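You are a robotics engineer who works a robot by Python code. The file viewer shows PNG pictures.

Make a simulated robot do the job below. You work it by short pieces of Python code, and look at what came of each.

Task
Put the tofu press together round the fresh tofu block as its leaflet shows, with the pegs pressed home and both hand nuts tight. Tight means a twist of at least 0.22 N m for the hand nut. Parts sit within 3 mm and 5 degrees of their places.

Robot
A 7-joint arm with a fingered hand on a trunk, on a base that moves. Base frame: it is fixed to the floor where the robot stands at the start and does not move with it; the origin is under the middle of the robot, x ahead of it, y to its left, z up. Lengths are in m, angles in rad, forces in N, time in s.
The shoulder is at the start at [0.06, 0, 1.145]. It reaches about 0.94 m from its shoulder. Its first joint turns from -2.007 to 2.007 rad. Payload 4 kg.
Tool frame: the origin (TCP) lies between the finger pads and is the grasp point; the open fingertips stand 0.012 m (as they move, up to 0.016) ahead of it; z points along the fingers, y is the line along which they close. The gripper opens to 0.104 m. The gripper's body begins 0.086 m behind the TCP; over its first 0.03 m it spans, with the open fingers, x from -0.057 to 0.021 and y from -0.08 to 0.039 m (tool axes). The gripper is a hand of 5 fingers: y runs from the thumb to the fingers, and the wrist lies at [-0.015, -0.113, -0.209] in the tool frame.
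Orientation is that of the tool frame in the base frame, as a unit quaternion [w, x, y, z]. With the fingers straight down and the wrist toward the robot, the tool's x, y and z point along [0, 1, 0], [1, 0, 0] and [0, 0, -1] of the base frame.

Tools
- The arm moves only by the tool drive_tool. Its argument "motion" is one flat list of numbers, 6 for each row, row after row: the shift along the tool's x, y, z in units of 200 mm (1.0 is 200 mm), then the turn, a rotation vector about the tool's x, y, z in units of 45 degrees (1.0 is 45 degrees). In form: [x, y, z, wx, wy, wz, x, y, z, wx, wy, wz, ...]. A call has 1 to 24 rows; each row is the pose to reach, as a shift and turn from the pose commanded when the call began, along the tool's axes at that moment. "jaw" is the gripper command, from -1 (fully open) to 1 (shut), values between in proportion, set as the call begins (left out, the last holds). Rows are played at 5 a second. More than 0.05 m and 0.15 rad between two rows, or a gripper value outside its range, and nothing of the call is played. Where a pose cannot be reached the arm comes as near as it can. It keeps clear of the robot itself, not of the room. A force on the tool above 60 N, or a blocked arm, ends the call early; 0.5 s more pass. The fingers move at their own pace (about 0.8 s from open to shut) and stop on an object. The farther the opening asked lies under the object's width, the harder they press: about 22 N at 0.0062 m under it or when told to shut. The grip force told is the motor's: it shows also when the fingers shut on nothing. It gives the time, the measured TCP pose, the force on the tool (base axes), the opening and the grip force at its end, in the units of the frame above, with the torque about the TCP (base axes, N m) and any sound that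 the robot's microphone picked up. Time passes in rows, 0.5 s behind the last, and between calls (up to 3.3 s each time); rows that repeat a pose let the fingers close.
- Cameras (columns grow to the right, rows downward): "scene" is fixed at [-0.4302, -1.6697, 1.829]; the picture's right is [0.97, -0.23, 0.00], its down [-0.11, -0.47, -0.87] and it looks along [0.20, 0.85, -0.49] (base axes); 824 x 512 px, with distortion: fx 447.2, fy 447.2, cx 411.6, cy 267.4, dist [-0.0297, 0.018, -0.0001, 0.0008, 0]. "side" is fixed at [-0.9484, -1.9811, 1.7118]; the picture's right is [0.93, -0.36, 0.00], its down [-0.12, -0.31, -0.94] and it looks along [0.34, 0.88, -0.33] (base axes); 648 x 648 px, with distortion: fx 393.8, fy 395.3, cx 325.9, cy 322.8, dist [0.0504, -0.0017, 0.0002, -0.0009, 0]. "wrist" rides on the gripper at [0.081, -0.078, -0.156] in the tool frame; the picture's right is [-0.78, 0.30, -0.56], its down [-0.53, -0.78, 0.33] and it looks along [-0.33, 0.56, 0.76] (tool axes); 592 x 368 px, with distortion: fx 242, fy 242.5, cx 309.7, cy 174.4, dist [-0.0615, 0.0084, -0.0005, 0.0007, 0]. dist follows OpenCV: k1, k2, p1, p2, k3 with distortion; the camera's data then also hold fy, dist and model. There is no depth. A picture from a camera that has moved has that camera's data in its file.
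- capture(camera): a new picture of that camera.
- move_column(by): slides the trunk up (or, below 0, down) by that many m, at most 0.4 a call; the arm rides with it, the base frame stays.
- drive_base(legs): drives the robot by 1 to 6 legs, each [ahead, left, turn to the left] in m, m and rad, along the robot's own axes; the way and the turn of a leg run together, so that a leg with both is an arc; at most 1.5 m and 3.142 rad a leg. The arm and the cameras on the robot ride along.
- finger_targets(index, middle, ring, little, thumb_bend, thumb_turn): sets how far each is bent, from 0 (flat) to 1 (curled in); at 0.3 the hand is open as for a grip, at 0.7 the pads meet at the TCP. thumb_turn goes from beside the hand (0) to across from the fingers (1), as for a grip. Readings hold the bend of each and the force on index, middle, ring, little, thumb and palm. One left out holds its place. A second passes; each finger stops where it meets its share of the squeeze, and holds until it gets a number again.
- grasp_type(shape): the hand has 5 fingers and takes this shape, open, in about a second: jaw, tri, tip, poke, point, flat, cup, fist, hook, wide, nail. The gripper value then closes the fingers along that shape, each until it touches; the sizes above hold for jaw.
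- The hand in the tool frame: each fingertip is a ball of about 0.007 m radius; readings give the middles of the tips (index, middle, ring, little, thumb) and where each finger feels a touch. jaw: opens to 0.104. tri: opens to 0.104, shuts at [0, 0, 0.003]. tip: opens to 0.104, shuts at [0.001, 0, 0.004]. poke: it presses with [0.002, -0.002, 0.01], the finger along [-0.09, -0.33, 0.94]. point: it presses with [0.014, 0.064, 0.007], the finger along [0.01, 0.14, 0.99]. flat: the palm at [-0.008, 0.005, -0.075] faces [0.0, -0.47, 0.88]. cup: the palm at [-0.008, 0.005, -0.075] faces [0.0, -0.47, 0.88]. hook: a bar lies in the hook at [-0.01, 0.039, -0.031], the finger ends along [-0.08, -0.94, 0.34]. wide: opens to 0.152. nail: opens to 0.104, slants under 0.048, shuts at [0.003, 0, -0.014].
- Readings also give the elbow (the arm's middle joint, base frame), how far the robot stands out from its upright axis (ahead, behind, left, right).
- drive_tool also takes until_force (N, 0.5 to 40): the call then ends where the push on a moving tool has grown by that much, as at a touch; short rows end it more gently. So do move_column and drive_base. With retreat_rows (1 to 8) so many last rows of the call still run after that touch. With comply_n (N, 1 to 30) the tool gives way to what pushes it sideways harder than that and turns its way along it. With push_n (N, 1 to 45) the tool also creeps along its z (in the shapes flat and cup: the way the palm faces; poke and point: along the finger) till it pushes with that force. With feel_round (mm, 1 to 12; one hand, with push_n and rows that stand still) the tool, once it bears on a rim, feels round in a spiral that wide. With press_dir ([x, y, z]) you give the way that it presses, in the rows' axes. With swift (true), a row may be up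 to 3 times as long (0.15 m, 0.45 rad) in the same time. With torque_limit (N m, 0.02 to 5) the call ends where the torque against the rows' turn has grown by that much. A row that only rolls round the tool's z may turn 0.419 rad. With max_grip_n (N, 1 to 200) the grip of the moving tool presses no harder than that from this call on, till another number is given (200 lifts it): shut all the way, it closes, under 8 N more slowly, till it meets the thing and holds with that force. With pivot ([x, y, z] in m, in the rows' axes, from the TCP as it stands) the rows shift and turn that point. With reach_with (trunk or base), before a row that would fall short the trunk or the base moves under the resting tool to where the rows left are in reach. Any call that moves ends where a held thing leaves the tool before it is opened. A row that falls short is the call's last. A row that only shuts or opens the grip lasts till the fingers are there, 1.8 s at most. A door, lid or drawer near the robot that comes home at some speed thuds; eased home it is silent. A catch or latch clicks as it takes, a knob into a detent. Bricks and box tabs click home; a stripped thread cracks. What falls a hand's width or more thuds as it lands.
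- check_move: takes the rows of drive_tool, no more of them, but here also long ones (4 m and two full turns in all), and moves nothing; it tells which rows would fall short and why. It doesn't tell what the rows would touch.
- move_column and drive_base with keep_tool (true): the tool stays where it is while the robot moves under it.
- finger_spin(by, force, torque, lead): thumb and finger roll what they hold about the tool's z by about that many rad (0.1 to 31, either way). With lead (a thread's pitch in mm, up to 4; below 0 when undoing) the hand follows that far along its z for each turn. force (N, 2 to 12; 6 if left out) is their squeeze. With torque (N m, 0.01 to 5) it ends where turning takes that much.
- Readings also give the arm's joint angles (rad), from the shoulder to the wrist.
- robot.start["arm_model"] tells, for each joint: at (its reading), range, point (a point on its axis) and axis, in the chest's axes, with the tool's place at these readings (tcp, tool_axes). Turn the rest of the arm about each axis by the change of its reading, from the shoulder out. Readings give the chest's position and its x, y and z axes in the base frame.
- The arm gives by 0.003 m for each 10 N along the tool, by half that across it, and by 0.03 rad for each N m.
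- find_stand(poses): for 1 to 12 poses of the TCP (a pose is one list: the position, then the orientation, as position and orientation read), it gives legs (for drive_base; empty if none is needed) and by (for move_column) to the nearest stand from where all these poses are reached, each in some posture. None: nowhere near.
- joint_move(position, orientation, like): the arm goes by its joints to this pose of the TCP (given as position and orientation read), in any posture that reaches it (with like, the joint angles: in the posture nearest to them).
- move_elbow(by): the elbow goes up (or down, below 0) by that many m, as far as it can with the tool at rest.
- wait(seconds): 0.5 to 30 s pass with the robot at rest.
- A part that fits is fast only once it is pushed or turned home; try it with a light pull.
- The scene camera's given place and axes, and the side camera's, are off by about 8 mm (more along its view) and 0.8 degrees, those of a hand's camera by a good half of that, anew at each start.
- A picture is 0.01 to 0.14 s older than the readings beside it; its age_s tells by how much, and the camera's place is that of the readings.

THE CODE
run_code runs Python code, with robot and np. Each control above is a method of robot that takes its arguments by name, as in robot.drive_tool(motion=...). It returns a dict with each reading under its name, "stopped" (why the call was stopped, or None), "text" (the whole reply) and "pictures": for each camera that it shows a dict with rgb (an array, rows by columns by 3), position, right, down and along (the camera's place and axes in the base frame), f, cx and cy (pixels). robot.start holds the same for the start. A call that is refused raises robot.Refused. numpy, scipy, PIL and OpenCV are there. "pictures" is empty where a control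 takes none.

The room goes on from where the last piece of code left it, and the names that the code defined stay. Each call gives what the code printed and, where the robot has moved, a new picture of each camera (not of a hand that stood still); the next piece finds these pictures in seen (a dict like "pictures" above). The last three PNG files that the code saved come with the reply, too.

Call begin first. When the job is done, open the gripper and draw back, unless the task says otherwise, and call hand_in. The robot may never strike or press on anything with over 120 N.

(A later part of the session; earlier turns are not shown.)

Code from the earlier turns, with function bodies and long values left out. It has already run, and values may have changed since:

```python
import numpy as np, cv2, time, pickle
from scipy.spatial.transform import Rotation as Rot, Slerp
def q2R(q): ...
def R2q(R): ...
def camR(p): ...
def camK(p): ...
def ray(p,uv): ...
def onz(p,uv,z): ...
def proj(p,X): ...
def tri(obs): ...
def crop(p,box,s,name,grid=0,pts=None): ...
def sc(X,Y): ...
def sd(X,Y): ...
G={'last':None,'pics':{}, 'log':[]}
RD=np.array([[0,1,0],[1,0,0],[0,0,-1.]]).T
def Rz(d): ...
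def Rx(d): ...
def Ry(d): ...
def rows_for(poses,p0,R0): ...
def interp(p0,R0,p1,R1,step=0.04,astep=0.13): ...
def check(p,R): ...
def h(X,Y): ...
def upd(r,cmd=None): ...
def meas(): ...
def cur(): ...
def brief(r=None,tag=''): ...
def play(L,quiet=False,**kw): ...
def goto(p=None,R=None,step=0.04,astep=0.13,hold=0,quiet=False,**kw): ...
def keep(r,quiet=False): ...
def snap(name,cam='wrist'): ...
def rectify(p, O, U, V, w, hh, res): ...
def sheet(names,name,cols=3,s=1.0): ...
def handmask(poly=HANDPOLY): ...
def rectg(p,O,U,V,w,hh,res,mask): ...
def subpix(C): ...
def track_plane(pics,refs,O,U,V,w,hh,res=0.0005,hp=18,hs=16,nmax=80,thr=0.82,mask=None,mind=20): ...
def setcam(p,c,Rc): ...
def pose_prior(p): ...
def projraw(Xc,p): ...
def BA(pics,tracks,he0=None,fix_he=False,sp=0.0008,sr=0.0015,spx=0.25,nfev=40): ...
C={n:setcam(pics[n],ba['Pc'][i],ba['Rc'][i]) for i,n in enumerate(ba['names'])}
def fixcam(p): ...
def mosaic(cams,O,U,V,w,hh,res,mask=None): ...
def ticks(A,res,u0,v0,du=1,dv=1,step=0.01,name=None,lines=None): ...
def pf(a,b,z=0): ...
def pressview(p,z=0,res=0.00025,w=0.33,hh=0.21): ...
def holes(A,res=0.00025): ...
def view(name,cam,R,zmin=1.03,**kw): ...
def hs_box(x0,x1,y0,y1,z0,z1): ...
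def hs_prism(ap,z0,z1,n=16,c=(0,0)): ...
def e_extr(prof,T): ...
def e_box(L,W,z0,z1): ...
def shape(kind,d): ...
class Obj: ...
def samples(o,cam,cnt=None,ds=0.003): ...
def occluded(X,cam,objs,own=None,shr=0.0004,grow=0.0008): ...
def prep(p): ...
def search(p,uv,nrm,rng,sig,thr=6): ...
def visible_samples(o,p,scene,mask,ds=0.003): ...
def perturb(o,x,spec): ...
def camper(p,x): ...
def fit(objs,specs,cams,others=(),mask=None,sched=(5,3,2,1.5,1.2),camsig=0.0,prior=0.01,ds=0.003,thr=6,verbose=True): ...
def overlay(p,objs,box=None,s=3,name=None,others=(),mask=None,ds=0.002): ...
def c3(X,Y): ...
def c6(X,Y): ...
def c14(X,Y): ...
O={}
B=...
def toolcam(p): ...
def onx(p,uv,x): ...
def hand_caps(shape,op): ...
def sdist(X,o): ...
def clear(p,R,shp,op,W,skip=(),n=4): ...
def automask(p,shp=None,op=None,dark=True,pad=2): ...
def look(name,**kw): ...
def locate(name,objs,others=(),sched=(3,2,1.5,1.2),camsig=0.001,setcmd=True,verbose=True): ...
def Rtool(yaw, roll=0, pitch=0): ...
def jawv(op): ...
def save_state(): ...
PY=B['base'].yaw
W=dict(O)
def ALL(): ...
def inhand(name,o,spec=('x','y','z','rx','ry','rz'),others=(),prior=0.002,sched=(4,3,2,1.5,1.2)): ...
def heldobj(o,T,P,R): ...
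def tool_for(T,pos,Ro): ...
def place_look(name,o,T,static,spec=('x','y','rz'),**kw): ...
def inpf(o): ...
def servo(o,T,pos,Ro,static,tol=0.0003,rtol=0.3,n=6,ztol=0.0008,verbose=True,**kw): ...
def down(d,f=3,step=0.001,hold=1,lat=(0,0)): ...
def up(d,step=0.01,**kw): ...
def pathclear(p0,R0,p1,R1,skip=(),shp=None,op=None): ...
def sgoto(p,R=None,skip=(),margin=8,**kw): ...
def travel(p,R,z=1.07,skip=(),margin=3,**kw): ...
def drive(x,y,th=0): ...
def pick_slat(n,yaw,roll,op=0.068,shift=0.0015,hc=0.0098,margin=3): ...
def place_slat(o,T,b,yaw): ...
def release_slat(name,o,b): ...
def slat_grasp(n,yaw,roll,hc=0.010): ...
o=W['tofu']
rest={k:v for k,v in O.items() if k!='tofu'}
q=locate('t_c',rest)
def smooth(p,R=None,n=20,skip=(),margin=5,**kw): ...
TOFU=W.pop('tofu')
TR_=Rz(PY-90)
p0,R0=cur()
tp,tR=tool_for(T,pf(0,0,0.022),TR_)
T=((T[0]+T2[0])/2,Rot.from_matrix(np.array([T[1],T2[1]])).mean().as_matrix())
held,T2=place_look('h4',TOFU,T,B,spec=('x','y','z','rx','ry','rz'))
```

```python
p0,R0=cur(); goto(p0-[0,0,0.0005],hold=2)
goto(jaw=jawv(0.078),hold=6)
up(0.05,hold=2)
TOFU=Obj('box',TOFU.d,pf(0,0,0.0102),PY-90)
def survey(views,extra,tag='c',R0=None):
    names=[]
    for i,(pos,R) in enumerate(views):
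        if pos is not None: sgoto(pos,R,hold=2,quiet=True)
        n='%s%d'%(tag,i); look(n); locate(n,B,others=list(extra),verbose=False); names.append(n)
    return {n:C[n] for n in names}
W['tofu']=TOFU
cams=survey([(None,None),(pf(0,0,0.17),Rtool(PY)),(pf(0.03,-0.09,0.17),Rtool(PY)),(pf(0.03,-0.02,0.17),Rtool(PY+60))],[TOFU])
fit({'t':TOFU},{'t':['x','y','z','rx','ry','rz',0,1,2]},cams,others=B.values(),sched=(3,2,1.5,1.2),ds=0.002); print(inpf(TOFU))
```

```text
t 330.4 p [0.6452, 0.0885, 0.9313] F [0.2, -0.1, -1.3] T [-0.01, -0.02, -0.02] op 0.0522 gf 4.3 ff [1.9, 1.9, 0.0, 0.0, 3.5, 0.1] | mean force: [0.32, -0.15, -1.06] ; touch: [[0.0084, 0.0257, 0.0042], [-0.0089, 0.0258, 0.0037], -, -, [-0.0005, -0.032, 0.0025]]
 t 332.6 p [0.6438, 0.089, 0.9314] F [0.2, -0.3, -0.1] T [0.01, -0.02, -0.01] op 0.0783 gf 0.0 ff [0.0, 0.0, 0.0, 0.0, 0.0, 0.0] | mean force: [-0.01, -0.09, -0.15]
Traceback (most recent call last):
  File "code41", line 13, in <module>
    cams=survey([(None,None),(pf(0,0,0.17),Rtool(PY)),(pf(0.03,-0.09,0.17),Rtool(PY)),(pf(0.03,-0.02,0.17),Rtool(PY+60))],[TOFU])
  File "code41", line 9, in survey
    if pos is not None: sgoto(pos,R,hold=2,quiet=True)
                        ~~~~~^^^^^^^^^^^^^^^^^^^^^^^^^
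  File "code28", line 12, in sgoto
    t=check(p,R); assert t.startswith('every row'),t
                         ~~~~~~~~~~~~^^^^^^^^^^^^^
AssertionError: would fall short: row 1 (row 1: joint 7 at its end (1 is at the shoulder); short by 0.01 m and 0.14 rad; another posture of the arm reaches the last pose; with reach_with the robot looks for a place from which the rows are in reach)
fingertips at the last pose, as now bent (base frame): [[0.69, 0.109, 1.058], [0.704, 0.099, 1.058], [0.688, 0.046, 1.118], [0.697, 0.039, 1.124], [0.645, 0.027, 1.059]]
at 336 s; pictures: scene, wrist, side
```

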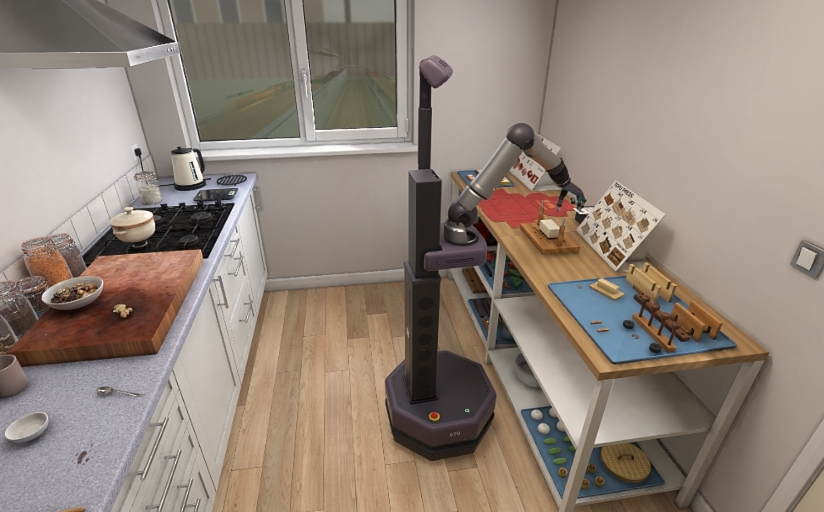

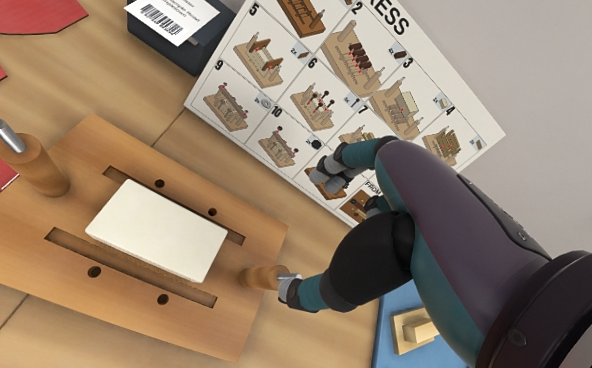

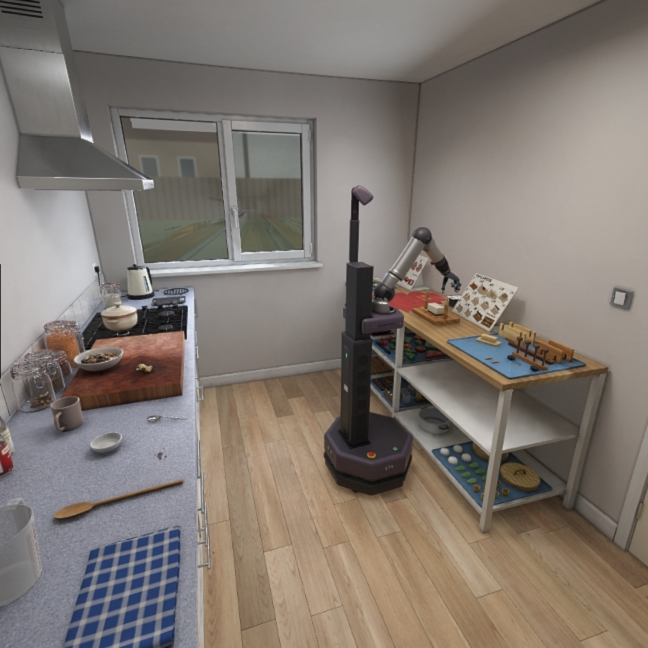

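```python
cams={n:C[n] for n in('c0','c1','c2')}
fit({'t':TOFU},{'t':['x','y','z','rx','ry','rz',0,1,2]},cams,others=B.values(),sched=(3,2,1.5,1.2),ds=0.002); print(inpf(TOFU))
TOFU.R=Rz(TOFU.yaw); B['tofu']=TOFU
print(G['last']['joint angles'],G['last']['elbow'])
def wall_grasp(n,yaw,depth=0.007,roll=0,pitch=0,along=0):
    o=W[n]; R=Rtool(yaw,roll,pitch); return o.p+o.R@[along,0,o.d[2]-depth]-R@[0,0,0.0036],R
for n in('wl1','wl2'):
    W[n].d=np.array([0.1795,0.012,0.0755,0.0653,0.013,0.0405]); W[n].p[2]=0.8668
    p,R=wall_grasp(n,-2); print(clear(p,R,'tri',0.032,ALL()))
sgoto([0.62,-0.15,1.08],Rtool(-2),quiet=True)
drive(0.06,-0.33)
for n in('wl1','wl2'):
    p,R=wall_grasp(n,-2); print(check(p,R)[:400])
print(G['last']['joint angles'],G['last']['elbow'],G['last']['stands out'])
```

```text
t box d=[111.2  57.4  41.9] p=[641.7  87.4 902.8] yaw=-93.60 tilt=0.35 n 702 med 0.09 sd [0.15 0.17 0.94 0.47 0.39 0.18]
(array([ 0.16, -0.17, 11.37]), array([ -0.06,   0.35, -89.98]))
[0.213, 0.569, 0.698, 1.649, 2.07, -0.644, -2.016] [0.2943, -0.1851, 1.4411]
[(9.5, 'wl1', [-9, 23, 4]), (21.7, 'wl2', [-8, 31, -16]), (47.0, 'rack0', [9, 23, 4]), (52.7, 'rack1', [9, 23, 4])]
[(9.5, 'wl2', [9, 23, 4]), (18.2, 'wl1', [0, -31, -8]), (47.0, 'rack1', [9, 23, 4]), (52.7, 'rack0', [0, -24, 3])]
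base [0.0592, -0.3267, 0.001] None
every row is in reach
fingertips at the last pose, as now bent (base frame): [[0.825, -0.415, 0.934], [0.824, -0.432, 0.934], [0.77, -0.447, 0.994], [0.769, -0.458, 1.0], [0.731, -0.42, 0.935]]
every row is in reach
fingertips at the last pose, as now bent (base frame): [[0.889, -0.418, 0.934], [0.889, -0.435, 0.934], [0.835, -0.449, 0.994], [0.834, -0.46, 1.0], [0.796, -0.422, 0.935]]
[0.773, 0.422, 0.904, 1.855, 2.334, -0.459, -2.499] [0.2241, -0.4246, 1.4621] [0.642, 0.276, 0.276, 0.276]
at 340 s; pictures: scene, wrist, side
```

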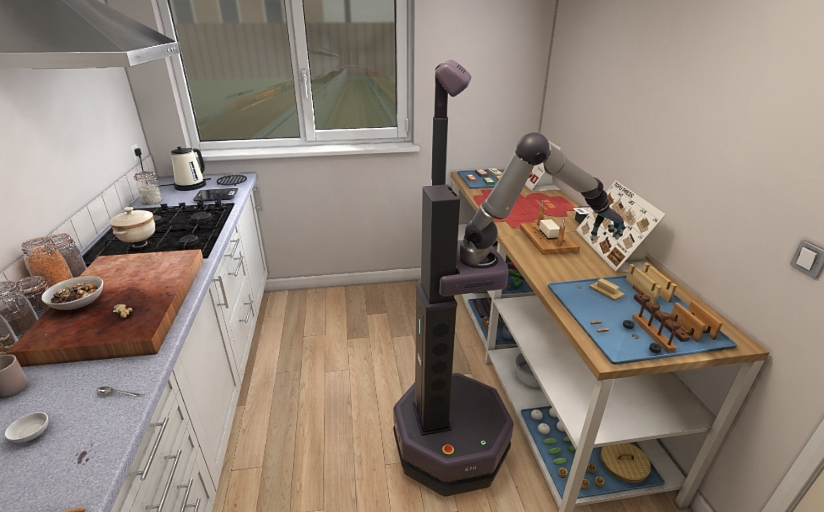

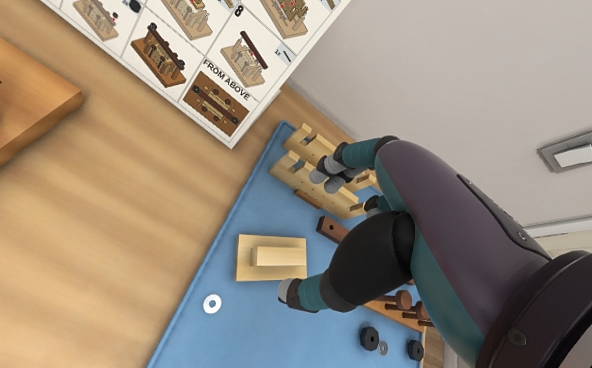

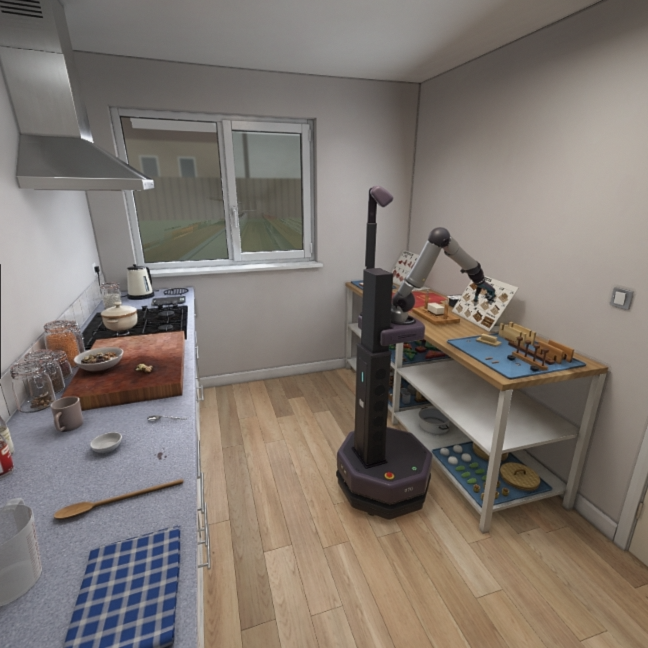

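```python
def repost(p=None,R=RD,like=None):
    bx=G['last']['robot x, y, heading']; p=np.array([0.52,bx[1],1.22]) if p is None else np.array(p)
    sgoto(p,R,quiet=True)
    like=like or [0.3,0.15,0.4,1.9,-0.4,0.6,0.3]
    r=upd(robot.joint_move(position=[float(x) for x in p],orientation=R2q(R),like=like)); print('repost',r['joint angles'],r['stopped']); return r
goto(jaw=jawv(0.032),hold=1,quiet=True)
repost()
def pick(n,p,R,op,force,lift=0.03,hover=0.035,shiftsearch=True,tol=0.0006,z=1.07,spec=('x','y','rx','ry','rz'),box=(130,100,420,340),lkw={}):
    o=W[n]; rest={k:v for k,v in O.items() if k!=n}
    goto(jaw=jawv(op),hold=2,quiet=True)
    travel(p+[0,0,hover],R,skip=(n,),z=z)
    Tn=(R.T@(o.p-p),R.T@o.R)
    look('g',**lkw); locate('g',O)
    goto(p+[0,0,hover/2],R,step=0.015,quiet=True,hold=1)
    look('g',**lkw); locate('g',O,verbose=False)
    r=goto(p,R,step=0.004,hold=1,until_force=3,quiet=True); assert not r['stopped']
    servo(None,Tn,o.p,o.R,O,tol=tol,rtol=0.5,n=3,ztol=0.0005,**lkw)
    r=goto(jaw=1,max_grip_n=force,hold=7)
    q=look(n+'_a',**lkw); q=locate(n+'_a',rest,others=[o])
    T0=(q['R'].T@(o.p-q['P']),q['R'].T@o.R)
    p0,R0=cur(); r=goto(p0+[0,0,lift],R0,step=0.004,hold=2,until_force=8)
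    q=look(n+'_b',**lkw); q=locate(n+'_b',rest,others=[heldobj(o,T0,q['P'],q['R'])])
    held=heldobj(o,T0,q['P'],q['R']); T=inhand(n+'_b',held,spec=spec,others=rest.values())
    print('T0',T0[0]*1000,'T',T[0]*1000,Rot.from_matrix(T[1]@T0[1].T).as_rotvec(degrees=True))
    overlay(q,[held],box,3,'a.png',mask=q['mask'],ds=0.002)
    del O[n]; return W.pop(n),T
p,R=wall_grasp('wl1',-2,depth=0.0065); p=p+R@[0,0.001,0]
WL1,T=pick('wl1',p,R,0.032,15)
```

```text
repost [0.049, -0.171, -0.003, 1.913, 0.042, 0.756, -0.07] None
g loc [ 778.3 -423.8  973.6] vs reading [-0.7  0.5 -0.1] n 841 med 0.11 true-cmd [-1.  -1.5 -0.8] [1.5 2.4 3.4]
  servo 0 v37 err mm [ 0.6  -0.88  0.91] deg [-0.05 -0.23  0.17] F [1.3, 0.0, -0.3]
  servo 2 v39 err mm [-0.52  0.58 -0.12] deg [ 0.08  0.36 -0.29] F [0.6, 0.5, -0.2]
 t 361.7 p [0.78, -0.4194, 0.9399] F [-0.1, -0.6, 0.5] T [0.0, -0.01, 0.01] op 0.0069 gf 15.0 ff [6.2, 7.4, 0.0, 0.0, 13.5, 0.0] | mean force: [0.12, 0.01, 0.23] ; touch: [[0.0094, 0.004, 0.0042], [-0.009, 0.0042, 0.0036], -, -, [0.0012, -0.0081, 0.0028]]
wl1_a loc [ 779.5 -421.7  939. ] vs reading [-0.5 -1.3 -0.3] n 577 med 0.12 true-cmd [ 0.3  0.  -0.3] [-0.7  0.1 -0.6]
 t 363.9 p [0.7801, -0.4203, 0.9707] F [0.3, -0.6, -0.9] T [0.01, -0.01, 0.02] op 0.0068 gf 15.0 ff [6.4, 7.0, 0.0, 0.0, 13.4, 0.0] | mean force: [-0.14, -0.14, -0.77] ; touch: [[0.0091, 0.0041, 0.004], [-0.009, 0.0042, 0.0046], -, -, [-0.0002, -0.0077, 0.003]]
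wl1_b loc [ 779.1 -421.9  968.9] vs reading [-0.3 -0.7 -0.7] n 702 med 0.13 true-cmd [-0.4 -0.1 -0.1] [-1.1 -1.  -0.7]
held wallL d=[179.5  12.   75.5  65.3  13.   40.5] p=[ 777.  -419.9  896.7] yaw=-92.85 tilt=1.69 n 374 med 0.08 sd [0.13 0.14 0.23 0.2  0.23]
T0 [-0.5356 -0.7536 72.1699] T [ 1.9288 -1.8202 72.1737] [-0.3047  1.719   0.8117]
at 364 s; pictures: scene, wrist, side, a.png
```

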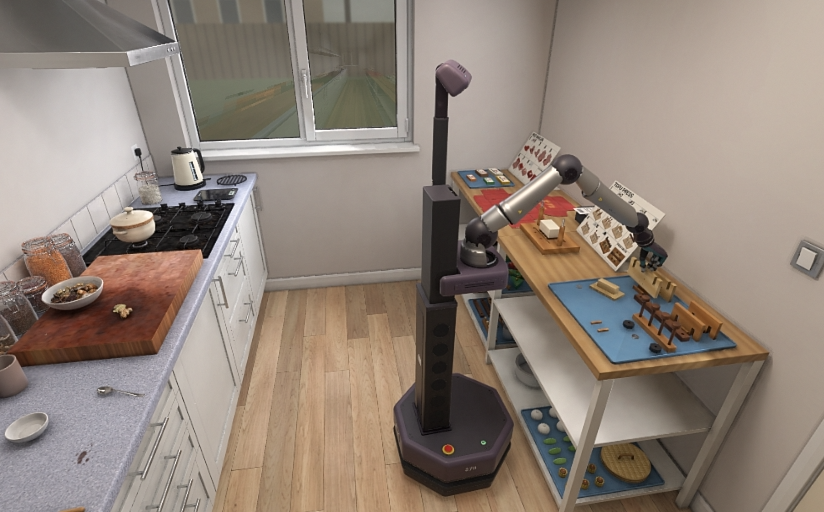

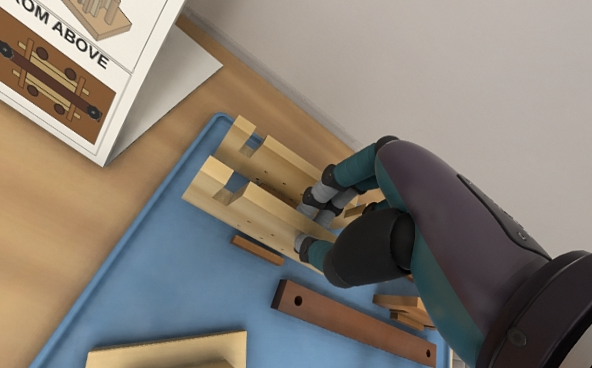

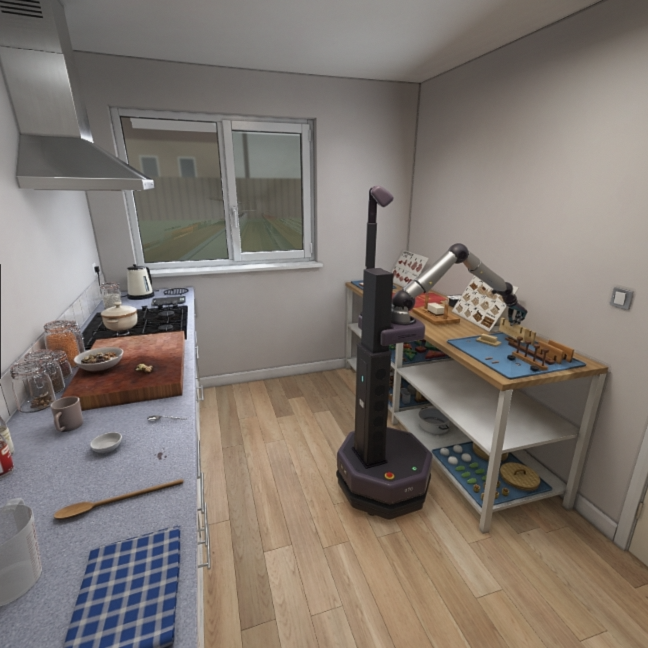

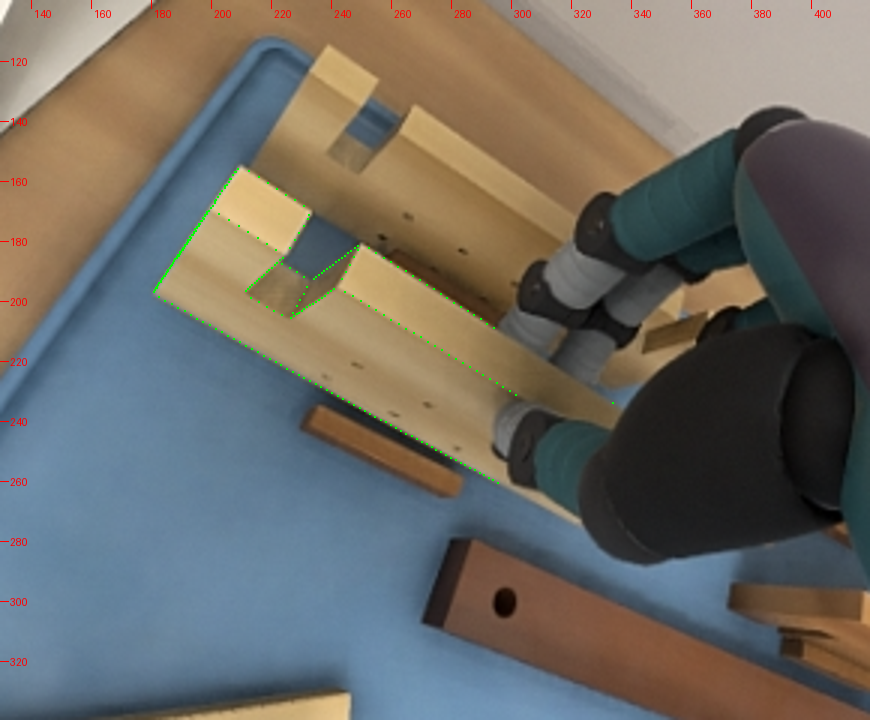

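```python
rest=dict(O)
for nm in('v37','v38','v39','wl1_a','wl1_b'):
    o=WL1.copy()
    if nm=='wl1_b': o.p[2]+=0.03
    for spec in (('x','y','rx','ry','rz'),('x','y','z','rx','ry','rz')):
        h_=o.copy(); fit({'h':h_},{'h':list(spec)},{nm:C[nm]},others=rest.values(),sched=(4,3,2,1.5,1.2),prior=0.003,ds=0.0015,verbose=False)
        print(nm,np.round((h_.p-o.p)*1000,2),np.round(Rot.from_matrix(h_.R@o.R.T).as_rotvec(degrees=True),2))
```

```text
v37 [0.19 0.04 0.  ] [ 0.05 -0.17  0.01]
v37 [0.15 0.03 0.12] [ 0.04 -0.19 -0.  ]
v38 [0.24 0.07 0.  ] [ 0.06 -0.2   0.03]
v38 [ 0.24  0.07 -0.02] [ 0.06 -0.2   0.03]
v39 [0.21 0.03 0.  ] [ 0.04 -0.18 -0.  ]
v39 [0.2  0.03 0.06] [ 0.03 -0.18 -0.01]
wl1_a [-0.26  0.39  0.  ] [ 0.02 -0.88 -0.45]
wl1_a [-0.27  0.38  0.04] [ 0.02 -0.89 -0.46]
wl1_b [-1.33  2.3   0.  ] [ 1.66 -0.45 -0.86]
wl1_b [-1.26  2.32 -0.25] [ 1.68 -0.42 -0.85]
at 364 s; pictures: none, as the robot has not moved
```

```python
G['held']=None
def pathclear(p0,R0,p1,R1,skip=(),shp=None,op=None):
    shp=shp or G['last']['shape']; op=G['last']['opening'] if op is None else op
    A=ALL(); mid=(p0+p1)/2; L=np.linalg.norm(p1-p0)/2+0.45
    A={k:o for k,o in A.items() if np.linalg.norm(o.p-mid)<L}
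    if not A: return (999,)
    path=interp(p0,R0,np.array(p1),R1,0.012,0.1)
    out=[clear(p,R,shp,op,A,skip,1)[0] for p,R in path]
    if G['held'] is not None:
        o,T=G['held']; X=samples(heldobj(o,T,np.zeros(3),np.eye(3)),np.array([1.,1,1]),ds=0.004)[0]
        for p,R in path:
            Xw=X@R.T+p
            out+=[(round(float(sdist(Xw,v).min())*1000,1),k,'held') for k,v in A.items() if k not in skip and v.kind!='washer']
    return min(out,key=lambda t:t[0])
G['held']=(WL1,T)
p0,R0=cur(); smooth([p0[0],p0[1],1.05],n=8,margin=3)
WR=Rz(PY-90)
tp,tR=tool_for(T,pf(0.0395,0,0.155),WR)
smooth([0.64,-0.40,1.10],tR,n=12)
smooth(tp,tR,n=24)
tp,tR=tool_for(T,pf(0.0395,0,0.065),WR); smooth(tp,tR,n=10); goto(hold=2)
held,T2=place_look('h1',WL1,T,B,spec=('x','y','rx','ry','rz'))
overlay(C['h1'],[held]+list(B.values()),(120,90,400,340),3,'b.png',mask=C['h1']['mask'],ds=0.003)
print(G['last']['joint angles'])
```

```text
t 378.0 p [0.6831, 0.0848, 1.0292] F [-0.5, 0.4, -0.6] T [0.02, 0.01, 0.02] op 0.0053 gf 14.6 ff [6.8, 8.1, 0.0, 0.1, 14.9, 0.1] | mean force: [0.32, -0.05, -1.09] ; touch: [[0.0087, 0.0035, 0.0044], [-0.0095, 0.004, 0.0043], -, -, [-0.002, -0.0081, 0.0028]]
h1 loc [ 682.9   84.2 1028.9] vs reading [ 0.2  0.  -0.2] n 816 med 0.13 true-cmd [-0.7 -0.9  0.3] [3.  2.2 4.6]
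held wallL d=[179.5  12.   75.5  65.3  13.   40.5] p=[679.2  82.7 956.7] yaw=-93.32 tilt=0.84 n 374 med 0.09 sd [0.1  0.18 0.27 0.24 0.2 ]
  dT [-1.76 -0.77  0.06] [ 0.57 -0.61 -0.04] held in press frame (array([37.93, -2.5 , 65.29]), array([ -0.7 ,  -0.46, -89.7 ]))
[-0.871, 0.923, -0.288, 1.009, -0.314, 0.808, 0.962]
at 378 s; pictures: scene, wrist, side, b.png
```

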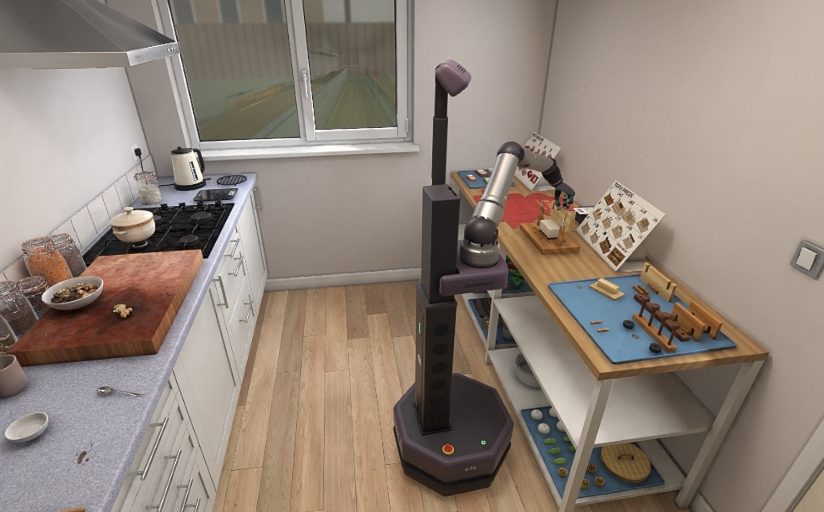

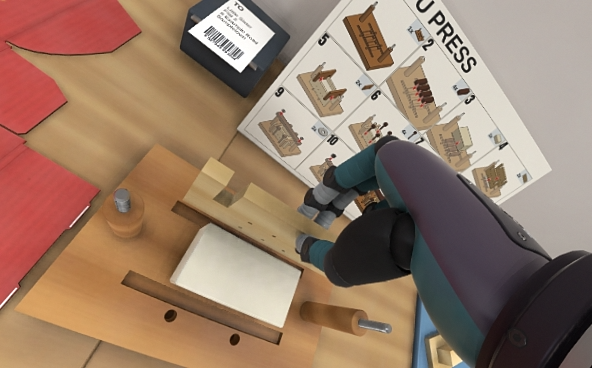

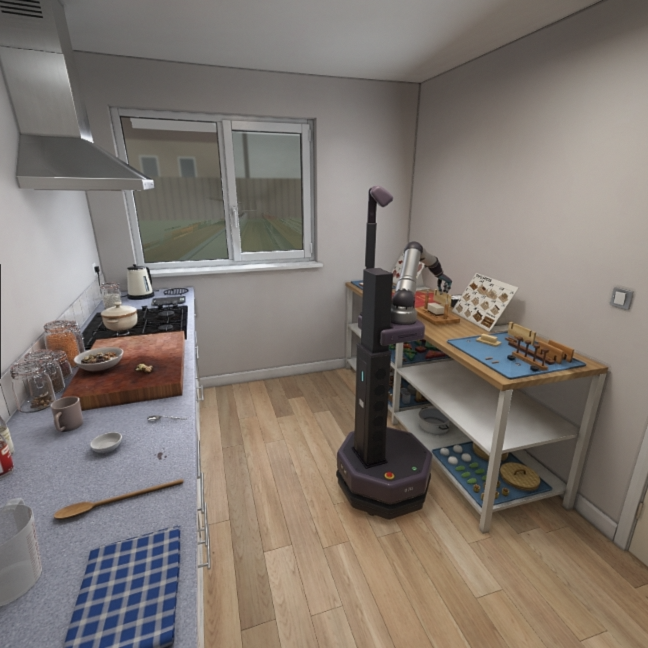

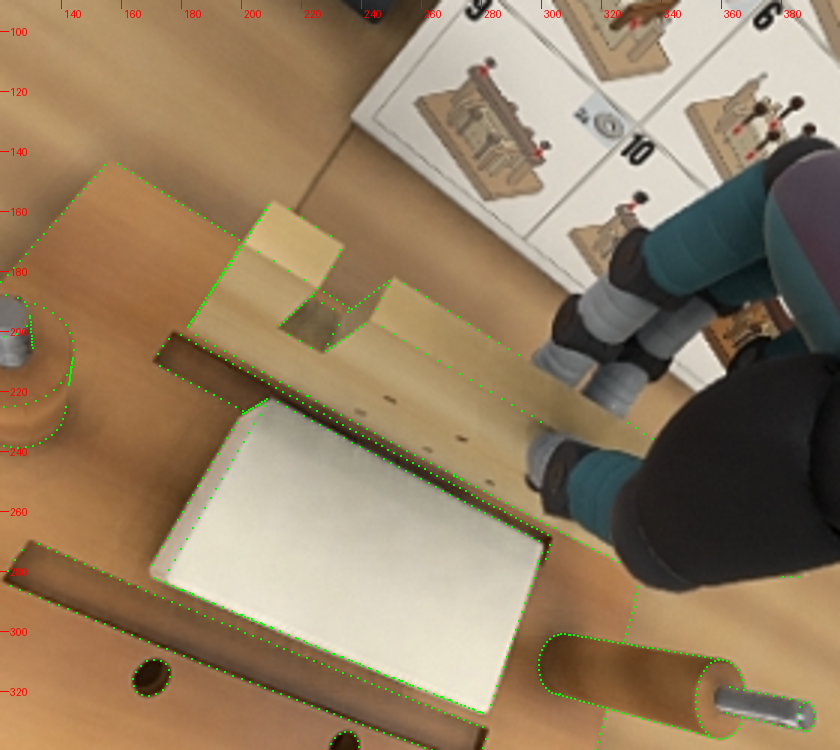

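```python
def servo2(o,T,pos,Ro,static,spec=('x','y','rx','ry','rz'),tol=0.0003,rtol=0.3,n=6,ztol=0.0008,verbose=True,first=False,rmask=(1,1,1),gain=0.85,lkw={}):
    for i in range(n+1):
        if i or first:
            tp,tR=tool_for(T,pos,Ro); p0,R0=cur()
            if np.linalg.norm(tp-p0)<0.003:
                tp=p0+(tp-p0)*gain; tR=Rot.from_rotvec(Rot.from_matrix(tR@R0.T).as_rotvec()*gain).as_matrix()@R0
            r=goto(tp,tR,step=0.006,hold=2,quiet=True,**({'until_force':3} if np.linalg.norm(tp-p0)>0.003 else {}))
            if r['stopped']: return False,T
        G['k']+=1; nm='v%d'%G['k']; p=look(nm,**lkw); G['vn']=nm
        p=locate(nm,static,others=[heldobj(o,T,p['P'],p['R'])],verbose=False)
        held=heldobj(o,T,p['P'],p['R'])
        if spec:
            fit({'h':held},{'h':list(spec)},{nm:p},others=list(static.values()),sched=(2.5,1.5,1.2),prior=0.002,ds=0.0015,verbose=False)
            T=(p['R'].T@(held.p-p['P']),p['R'].T@held.R)
        G['heldnow']=held; G['held']=(o,T)
        e=held.p-np.array(pos); er=Rot.from_matrix(held.R@Ro.T).as_rotvec(degrees=True)*np.array(rmask)
        ok=np.abs(e[:2]).max()<tol and abs(e[2])<ztol and np.abs(er).max()<rtol
        if verbose: print('  servo',i,nm,'err mm',np.round(e*1000,2),'deg',np.round(er,2),'F',G['last']['ft_force'],'T',np.round(T[0]*1000,1))
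        if ok: break
    return ok,T
T=T2
ok,T=servo2(WL1,T,pf(0.040,0,0.058),WR,B,first=True,tol=0.001,rtol=0.6,n=2)
ok,T=servo2(WL1,T,pf(0.040,0,0.03),WR,B,first=True,tol=0.001,rtol=0.6,ztol=0.003,n=1)
ok,T=servo2(WL1,T,pf(0.0395,0,0.008),WR,B,first=True,tol=0.001,rtol=0.5,ztol=0.002,n=1)
ok,T=servo2(WL1,T,pf(0.0395,0,0.0025),WR,B,first=True,tol=0.0003,rtol=0.25,n=7)
q=C[G['vn']]; overlay(q,[G['heldnow']]+list(B.values()),(120,90,400,340),4,'b.png',mask=q['mask'],ds=0.003)
```

```text
servo 0 v40 err mm [0.53 0.18 0.86] deg [-0.19 -0.12 -0.31] F [0.9, 0.0, -0.7] T [ 0.  -2.5 72.2]
  servo 1 v41 err mm [ 0.22 -0.47 -0.37] deg [-0.3   0.    0.13] F [0.4, 0.3, -0.9] T [ 0.  -2.5 72.2]
  servo 0 v42 err mm [ 0.73  0.93 -0.5 ] deg [ 0.19 -0.07  0.35] F [0.1, 0.4, -0.4] T [ 0.1 -2.4 72.2]
  servo 0 v43 err mm [-0.97  0.4   0.78] deg [ 0.12 -0.02 -0.24] F [0.8, -0.2, -1.0] T [-0.  -2.6 72.2]
  servo 0 v44 err mm [ 0.93  1.75 -0.17] deg [ 0.56 -0.74  0.6 ] F [0.7, -0.3, -1.4] T [ 1.4 -2.1 72.2]
  servo 1 v45 err mm [0.27 0.05 0.08] deg [ 0.01 -0.18  0.17] F [-0.1, -0.5, -0.4] T [ 1.4 -1.9 72.2]
at 385 s; pictures: scene, wrist, side, b.png
```

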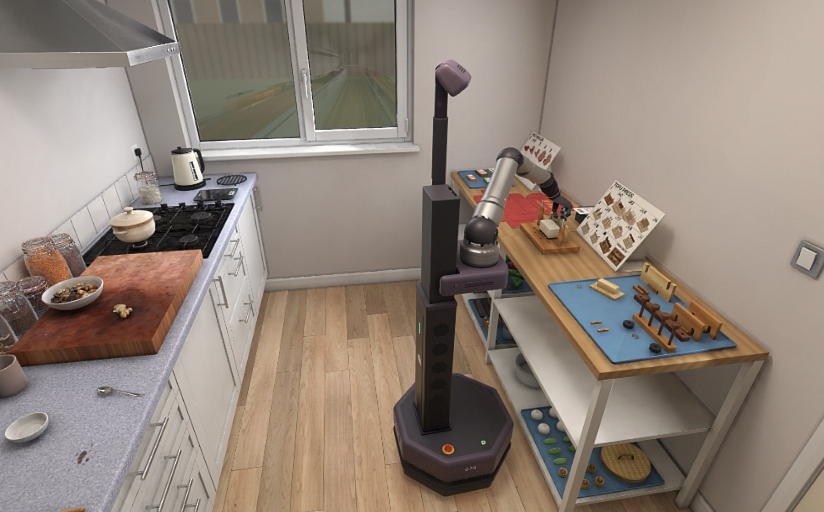

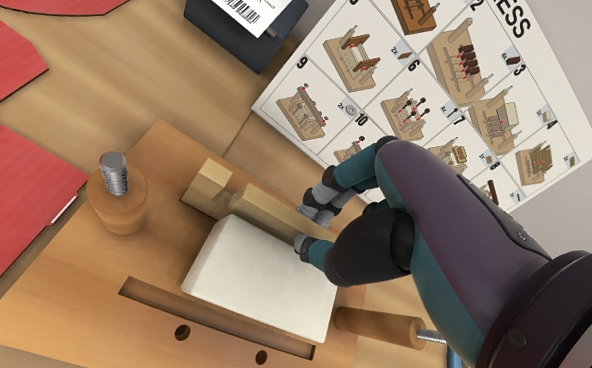

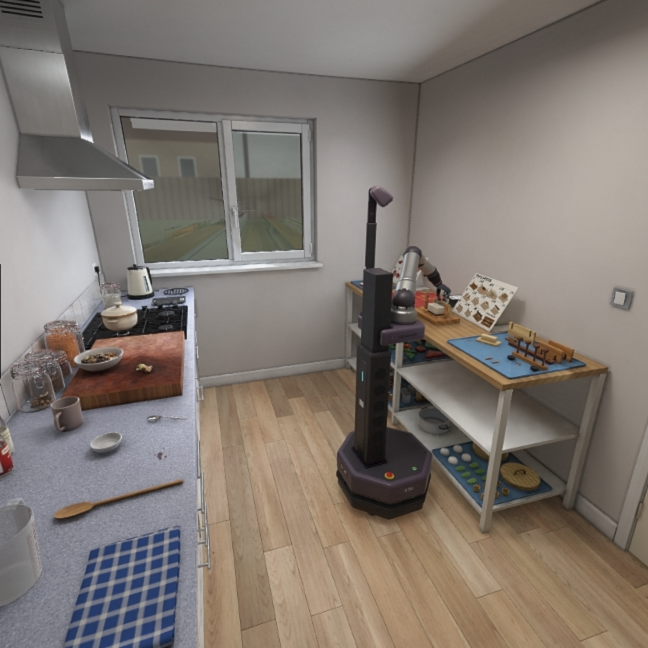

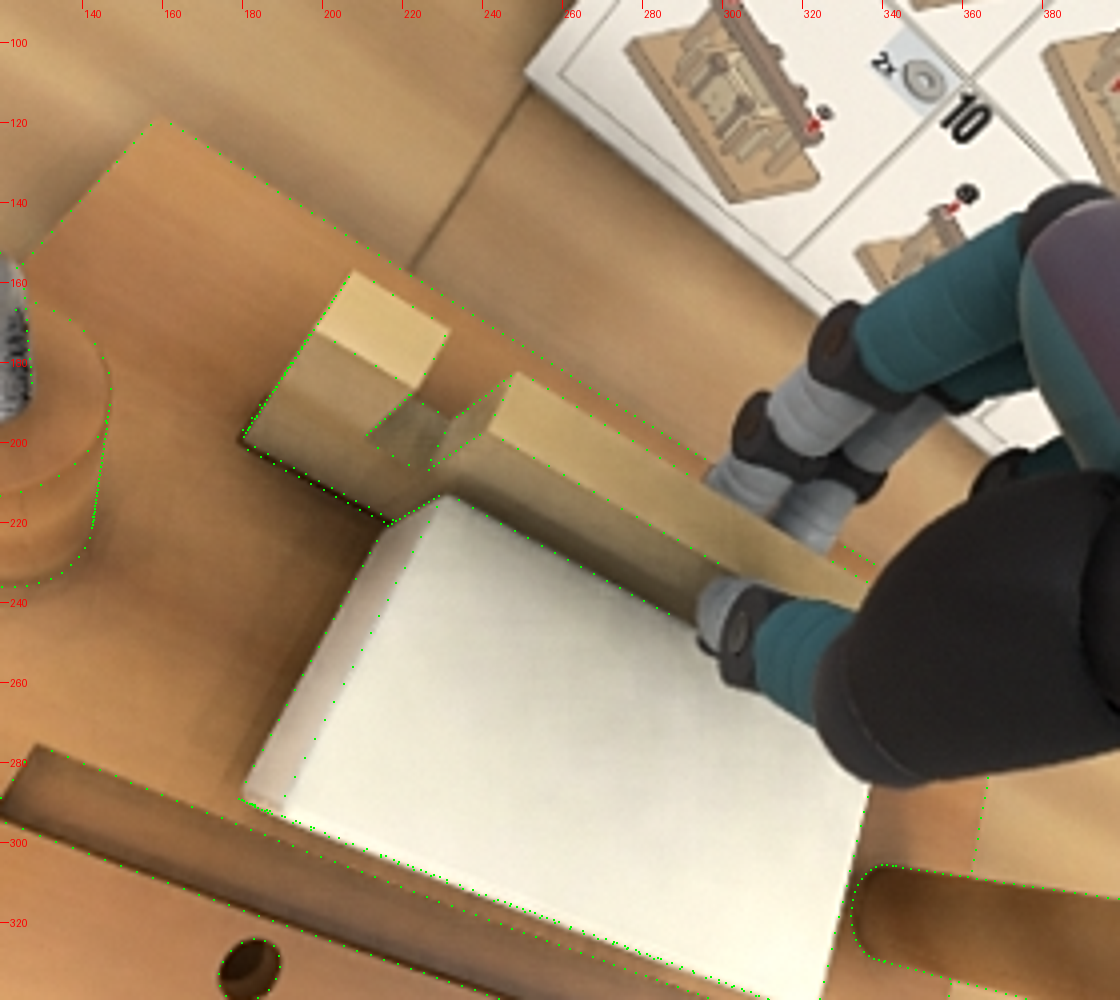

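```python
def status(o,T,static,spec=('x','y','rx','ry','rz'),box=None,**kw):
    G['k']+=1; nm='v%d'%G['k']; p=look(nm,**kw); G['vn']=nm
    p=locate(nm,static,others=[heldobj(o,T,p['P'],p['R'])],verbose=False); held=heldobj(o,T,p['P'],p['R'])
    if spec: fit({'h':held},{'h':list(spec)},{nm:p},others=list(static.values()),sched=(2.5,1.5,1.2),prior=0.002,ds=0.0015,verbose=False)
    T2=(p['R'].T@(held.p-p['P']),p['R'].T@held.R); G['heldnow']=held
    print('  held',inpf(held),'T',np.round(T2[0]*1000,1))
    if box: overlay(p,[held]+list(static.values()),box,3,'b.png',mask=p['mask'],ds=0.003)
    return T2
down(0.011,f=4)
T2=status(WL1,T,B,spec=('x','y','z','rx','ry','rz'),box=(120,90,400,340))
```

```text
t 387.6 p [0.684, 0.0866, 0.9592] F [0.4, 0.0, 1.0] T [-0.01, -0.01, 0.06] op 0.0058 gf 15.0 ff [6.8, 9.0, 0.1, 0.0, 15.5, 0.1] | touch: [[0.007, 0.0037, 0.0036], [-0.0091, 0.0047, 0.0019], -, -, [0.0004, -0.0079, 0.0031]] ; stopped in row 11: the force on the tool changed by as much as was asked; the commanded pose now lies on the row's line, as far along as the tool got
  held (array([40.03, -0.15, -5.1 ]), array([  0.24,  -0.03, -89.91])) T [ 1.  -1.7 72.2]
at 388 s; pictures: scene, wrist, side, b.png
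```

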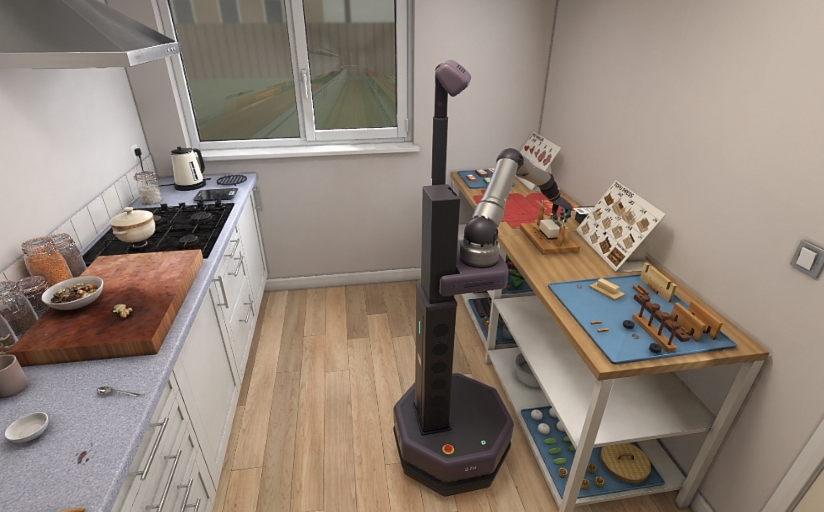

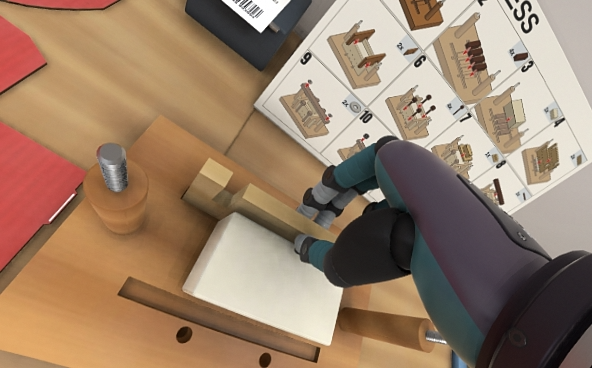

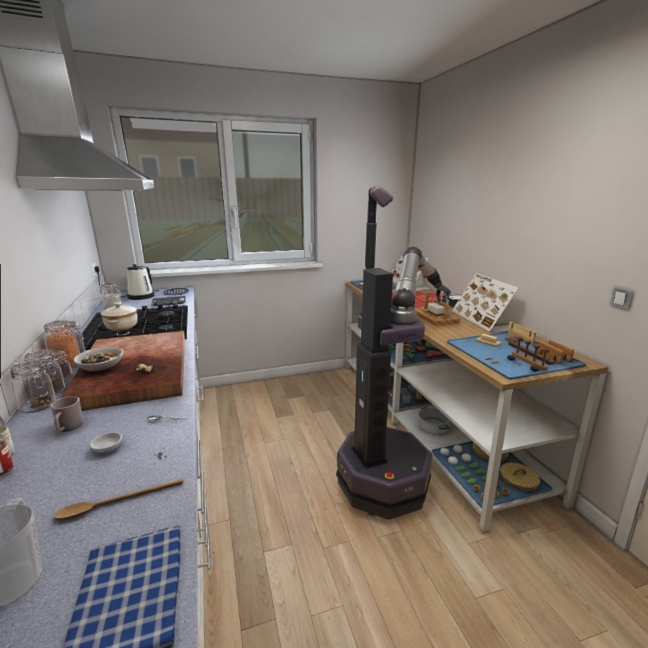

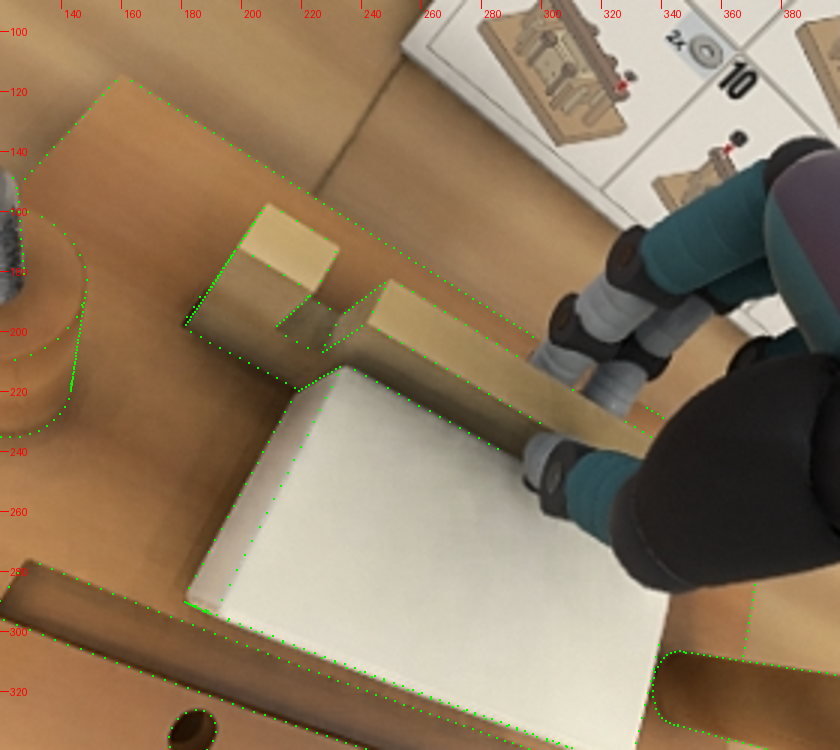

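```python
goto(jaw=jawv(0.028),hold=5); G['held']=None
up(0.03,hold=2)
o=Obj('wallL',WL1.d,pf(0.0395,0,-0.0055),PY-90); W['wl1']=o
cams=survey([(None,None),(pf(0.0,0,0.18),Rtool(PY)),(pf(-0.02,-0.09,0.18),Rtool(PY))],[o])
fit({'o':o},{'o':['x','y','z','rx','ry','rz']},cams,others=B.values(),sched=(3,2,1.5,1.2),ds=0.002); print(inpf(o)); B['wl1']=o
sgoto([0.62,-0.25,1.09],Rtool(-2),quiet=True)
p,R=wall_grasp('wl2',-2,depth=0.0065); p=p+R@[0,0.002,0]
print(check(p+[0,0,0.13],R)[:200])
WL2,T=pick('wl2',p,R,0.032,15,z=1.05)
```

```text
t 389.7 p [0.6847, 0.0857, 0.9595] F [0.0, -1.2, -0.8] T [0.02, 0.0, 0.0] op 0.0283 gf 0.0 ff [0.1, 0.0, 0.1, 0.0, 0.0, 0.1] | mean force: [-0.06, 0.23, 0.22]
o wallL d=[179.5  12.   75.5  65.3  13.   40.5] p=[681.3  84.5 886.7] yaw=-93.74 tilt=0.29 n 855 med 0.12 sd [0.56 0.19 0.36 0.32 0.81 0.17]
(array([39.82, -0.57, -4.75]), array([  0.14,  -0.26, -90.13]))
every row is in reach
fingertips at the last pose, as now bent (base frame): [[0.867, -0.418, 1.065], [0.868, -0.436, 1.066], [0.838, -0.451, 1.124], [0.836, -0.462, 1.131], [0.824, -0.425, 1.066]]
g loc [ 846.  -426.8  974.5] vs reading [-0.2 -0.5 -0. ] n 352 med 0.11 true-cmd [ 1.  -2.3  0.1] [-0.1  2.2  1.1]
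  servo 0 v47 err mm [-0.2   0.65 -0.85] deg [0.   0.11 0.05] F [0.5, -0.7, 0.0]
  servo 3 v50 err mm [ 0.09 -1.19 -0.44] deg [-0.16 -0.18  0.02] F [0.2, -0.3, -0.3]
 t 407.5 p [0.8472, -0.425, 0.9384] F [0.3, -0.1, -0.1] T [0.0, -0.01, 0.03] op 0.0066 gf 15.0 ff [7.3, 6.5, 0.0, 0.0, 13.6, 0.0] | mean force: [0.04, -0.16, 0.24] ; touch: [[0.008, 0.0058, 0.0042], [-0.0085, 0.0063, 0.0039], -, -, [-0.0003, -0.0059, 0.0037]]
wl2_a loc [ 844.9 -425.7  938.4] vs reading [-0.7 -0.4  0.3] n 95 med 0.24 true-cmd [ 0.  -0.2 -0.6] [-0.2 -0.6  0.2]
 t 409.7 p [0.8444, -0.4231, 0.9705] F [0.2, 0.9, -1.2] T [0.02, 0.03, 0.01] op 0.0066 gf 15.3 ff [7.0, 6.5, 0.0, 0.1, 13.6, 0.0] | mean force: [-0.25, -0.06, -1.32] ; touch: [[0.0076, 0.0059, 0.0031], [-0.0085, 0.0061, 0.0039], -, -, [-0.0002, -0.0067, 0.0031]]
wl2_b loc [ 844.5 -424.5  969.7] vs reading [ 0.5 -0.  -0.2] n 184 med 0.22 true-cmd [-0.4  1.2  1.3] [-1.  -0.5  0. ]
held wallL d=[179.5  12.   75.5  65.3  13.   40.5] p=[ 841.6 -425.1  898.1] yaw=-91.66 tilt=1.93 n 348 med 0.06 sd [0.1  0.18 0.31 0.21 0.2 ]
T0 [ 1.4001 -2.1972 71.5667] T [-0.3512 -3.2045 71.569 ] [ 1.4363 -1.26   -0.3379]
at 410 s; pictures: scene, wrist, side, a.png
```

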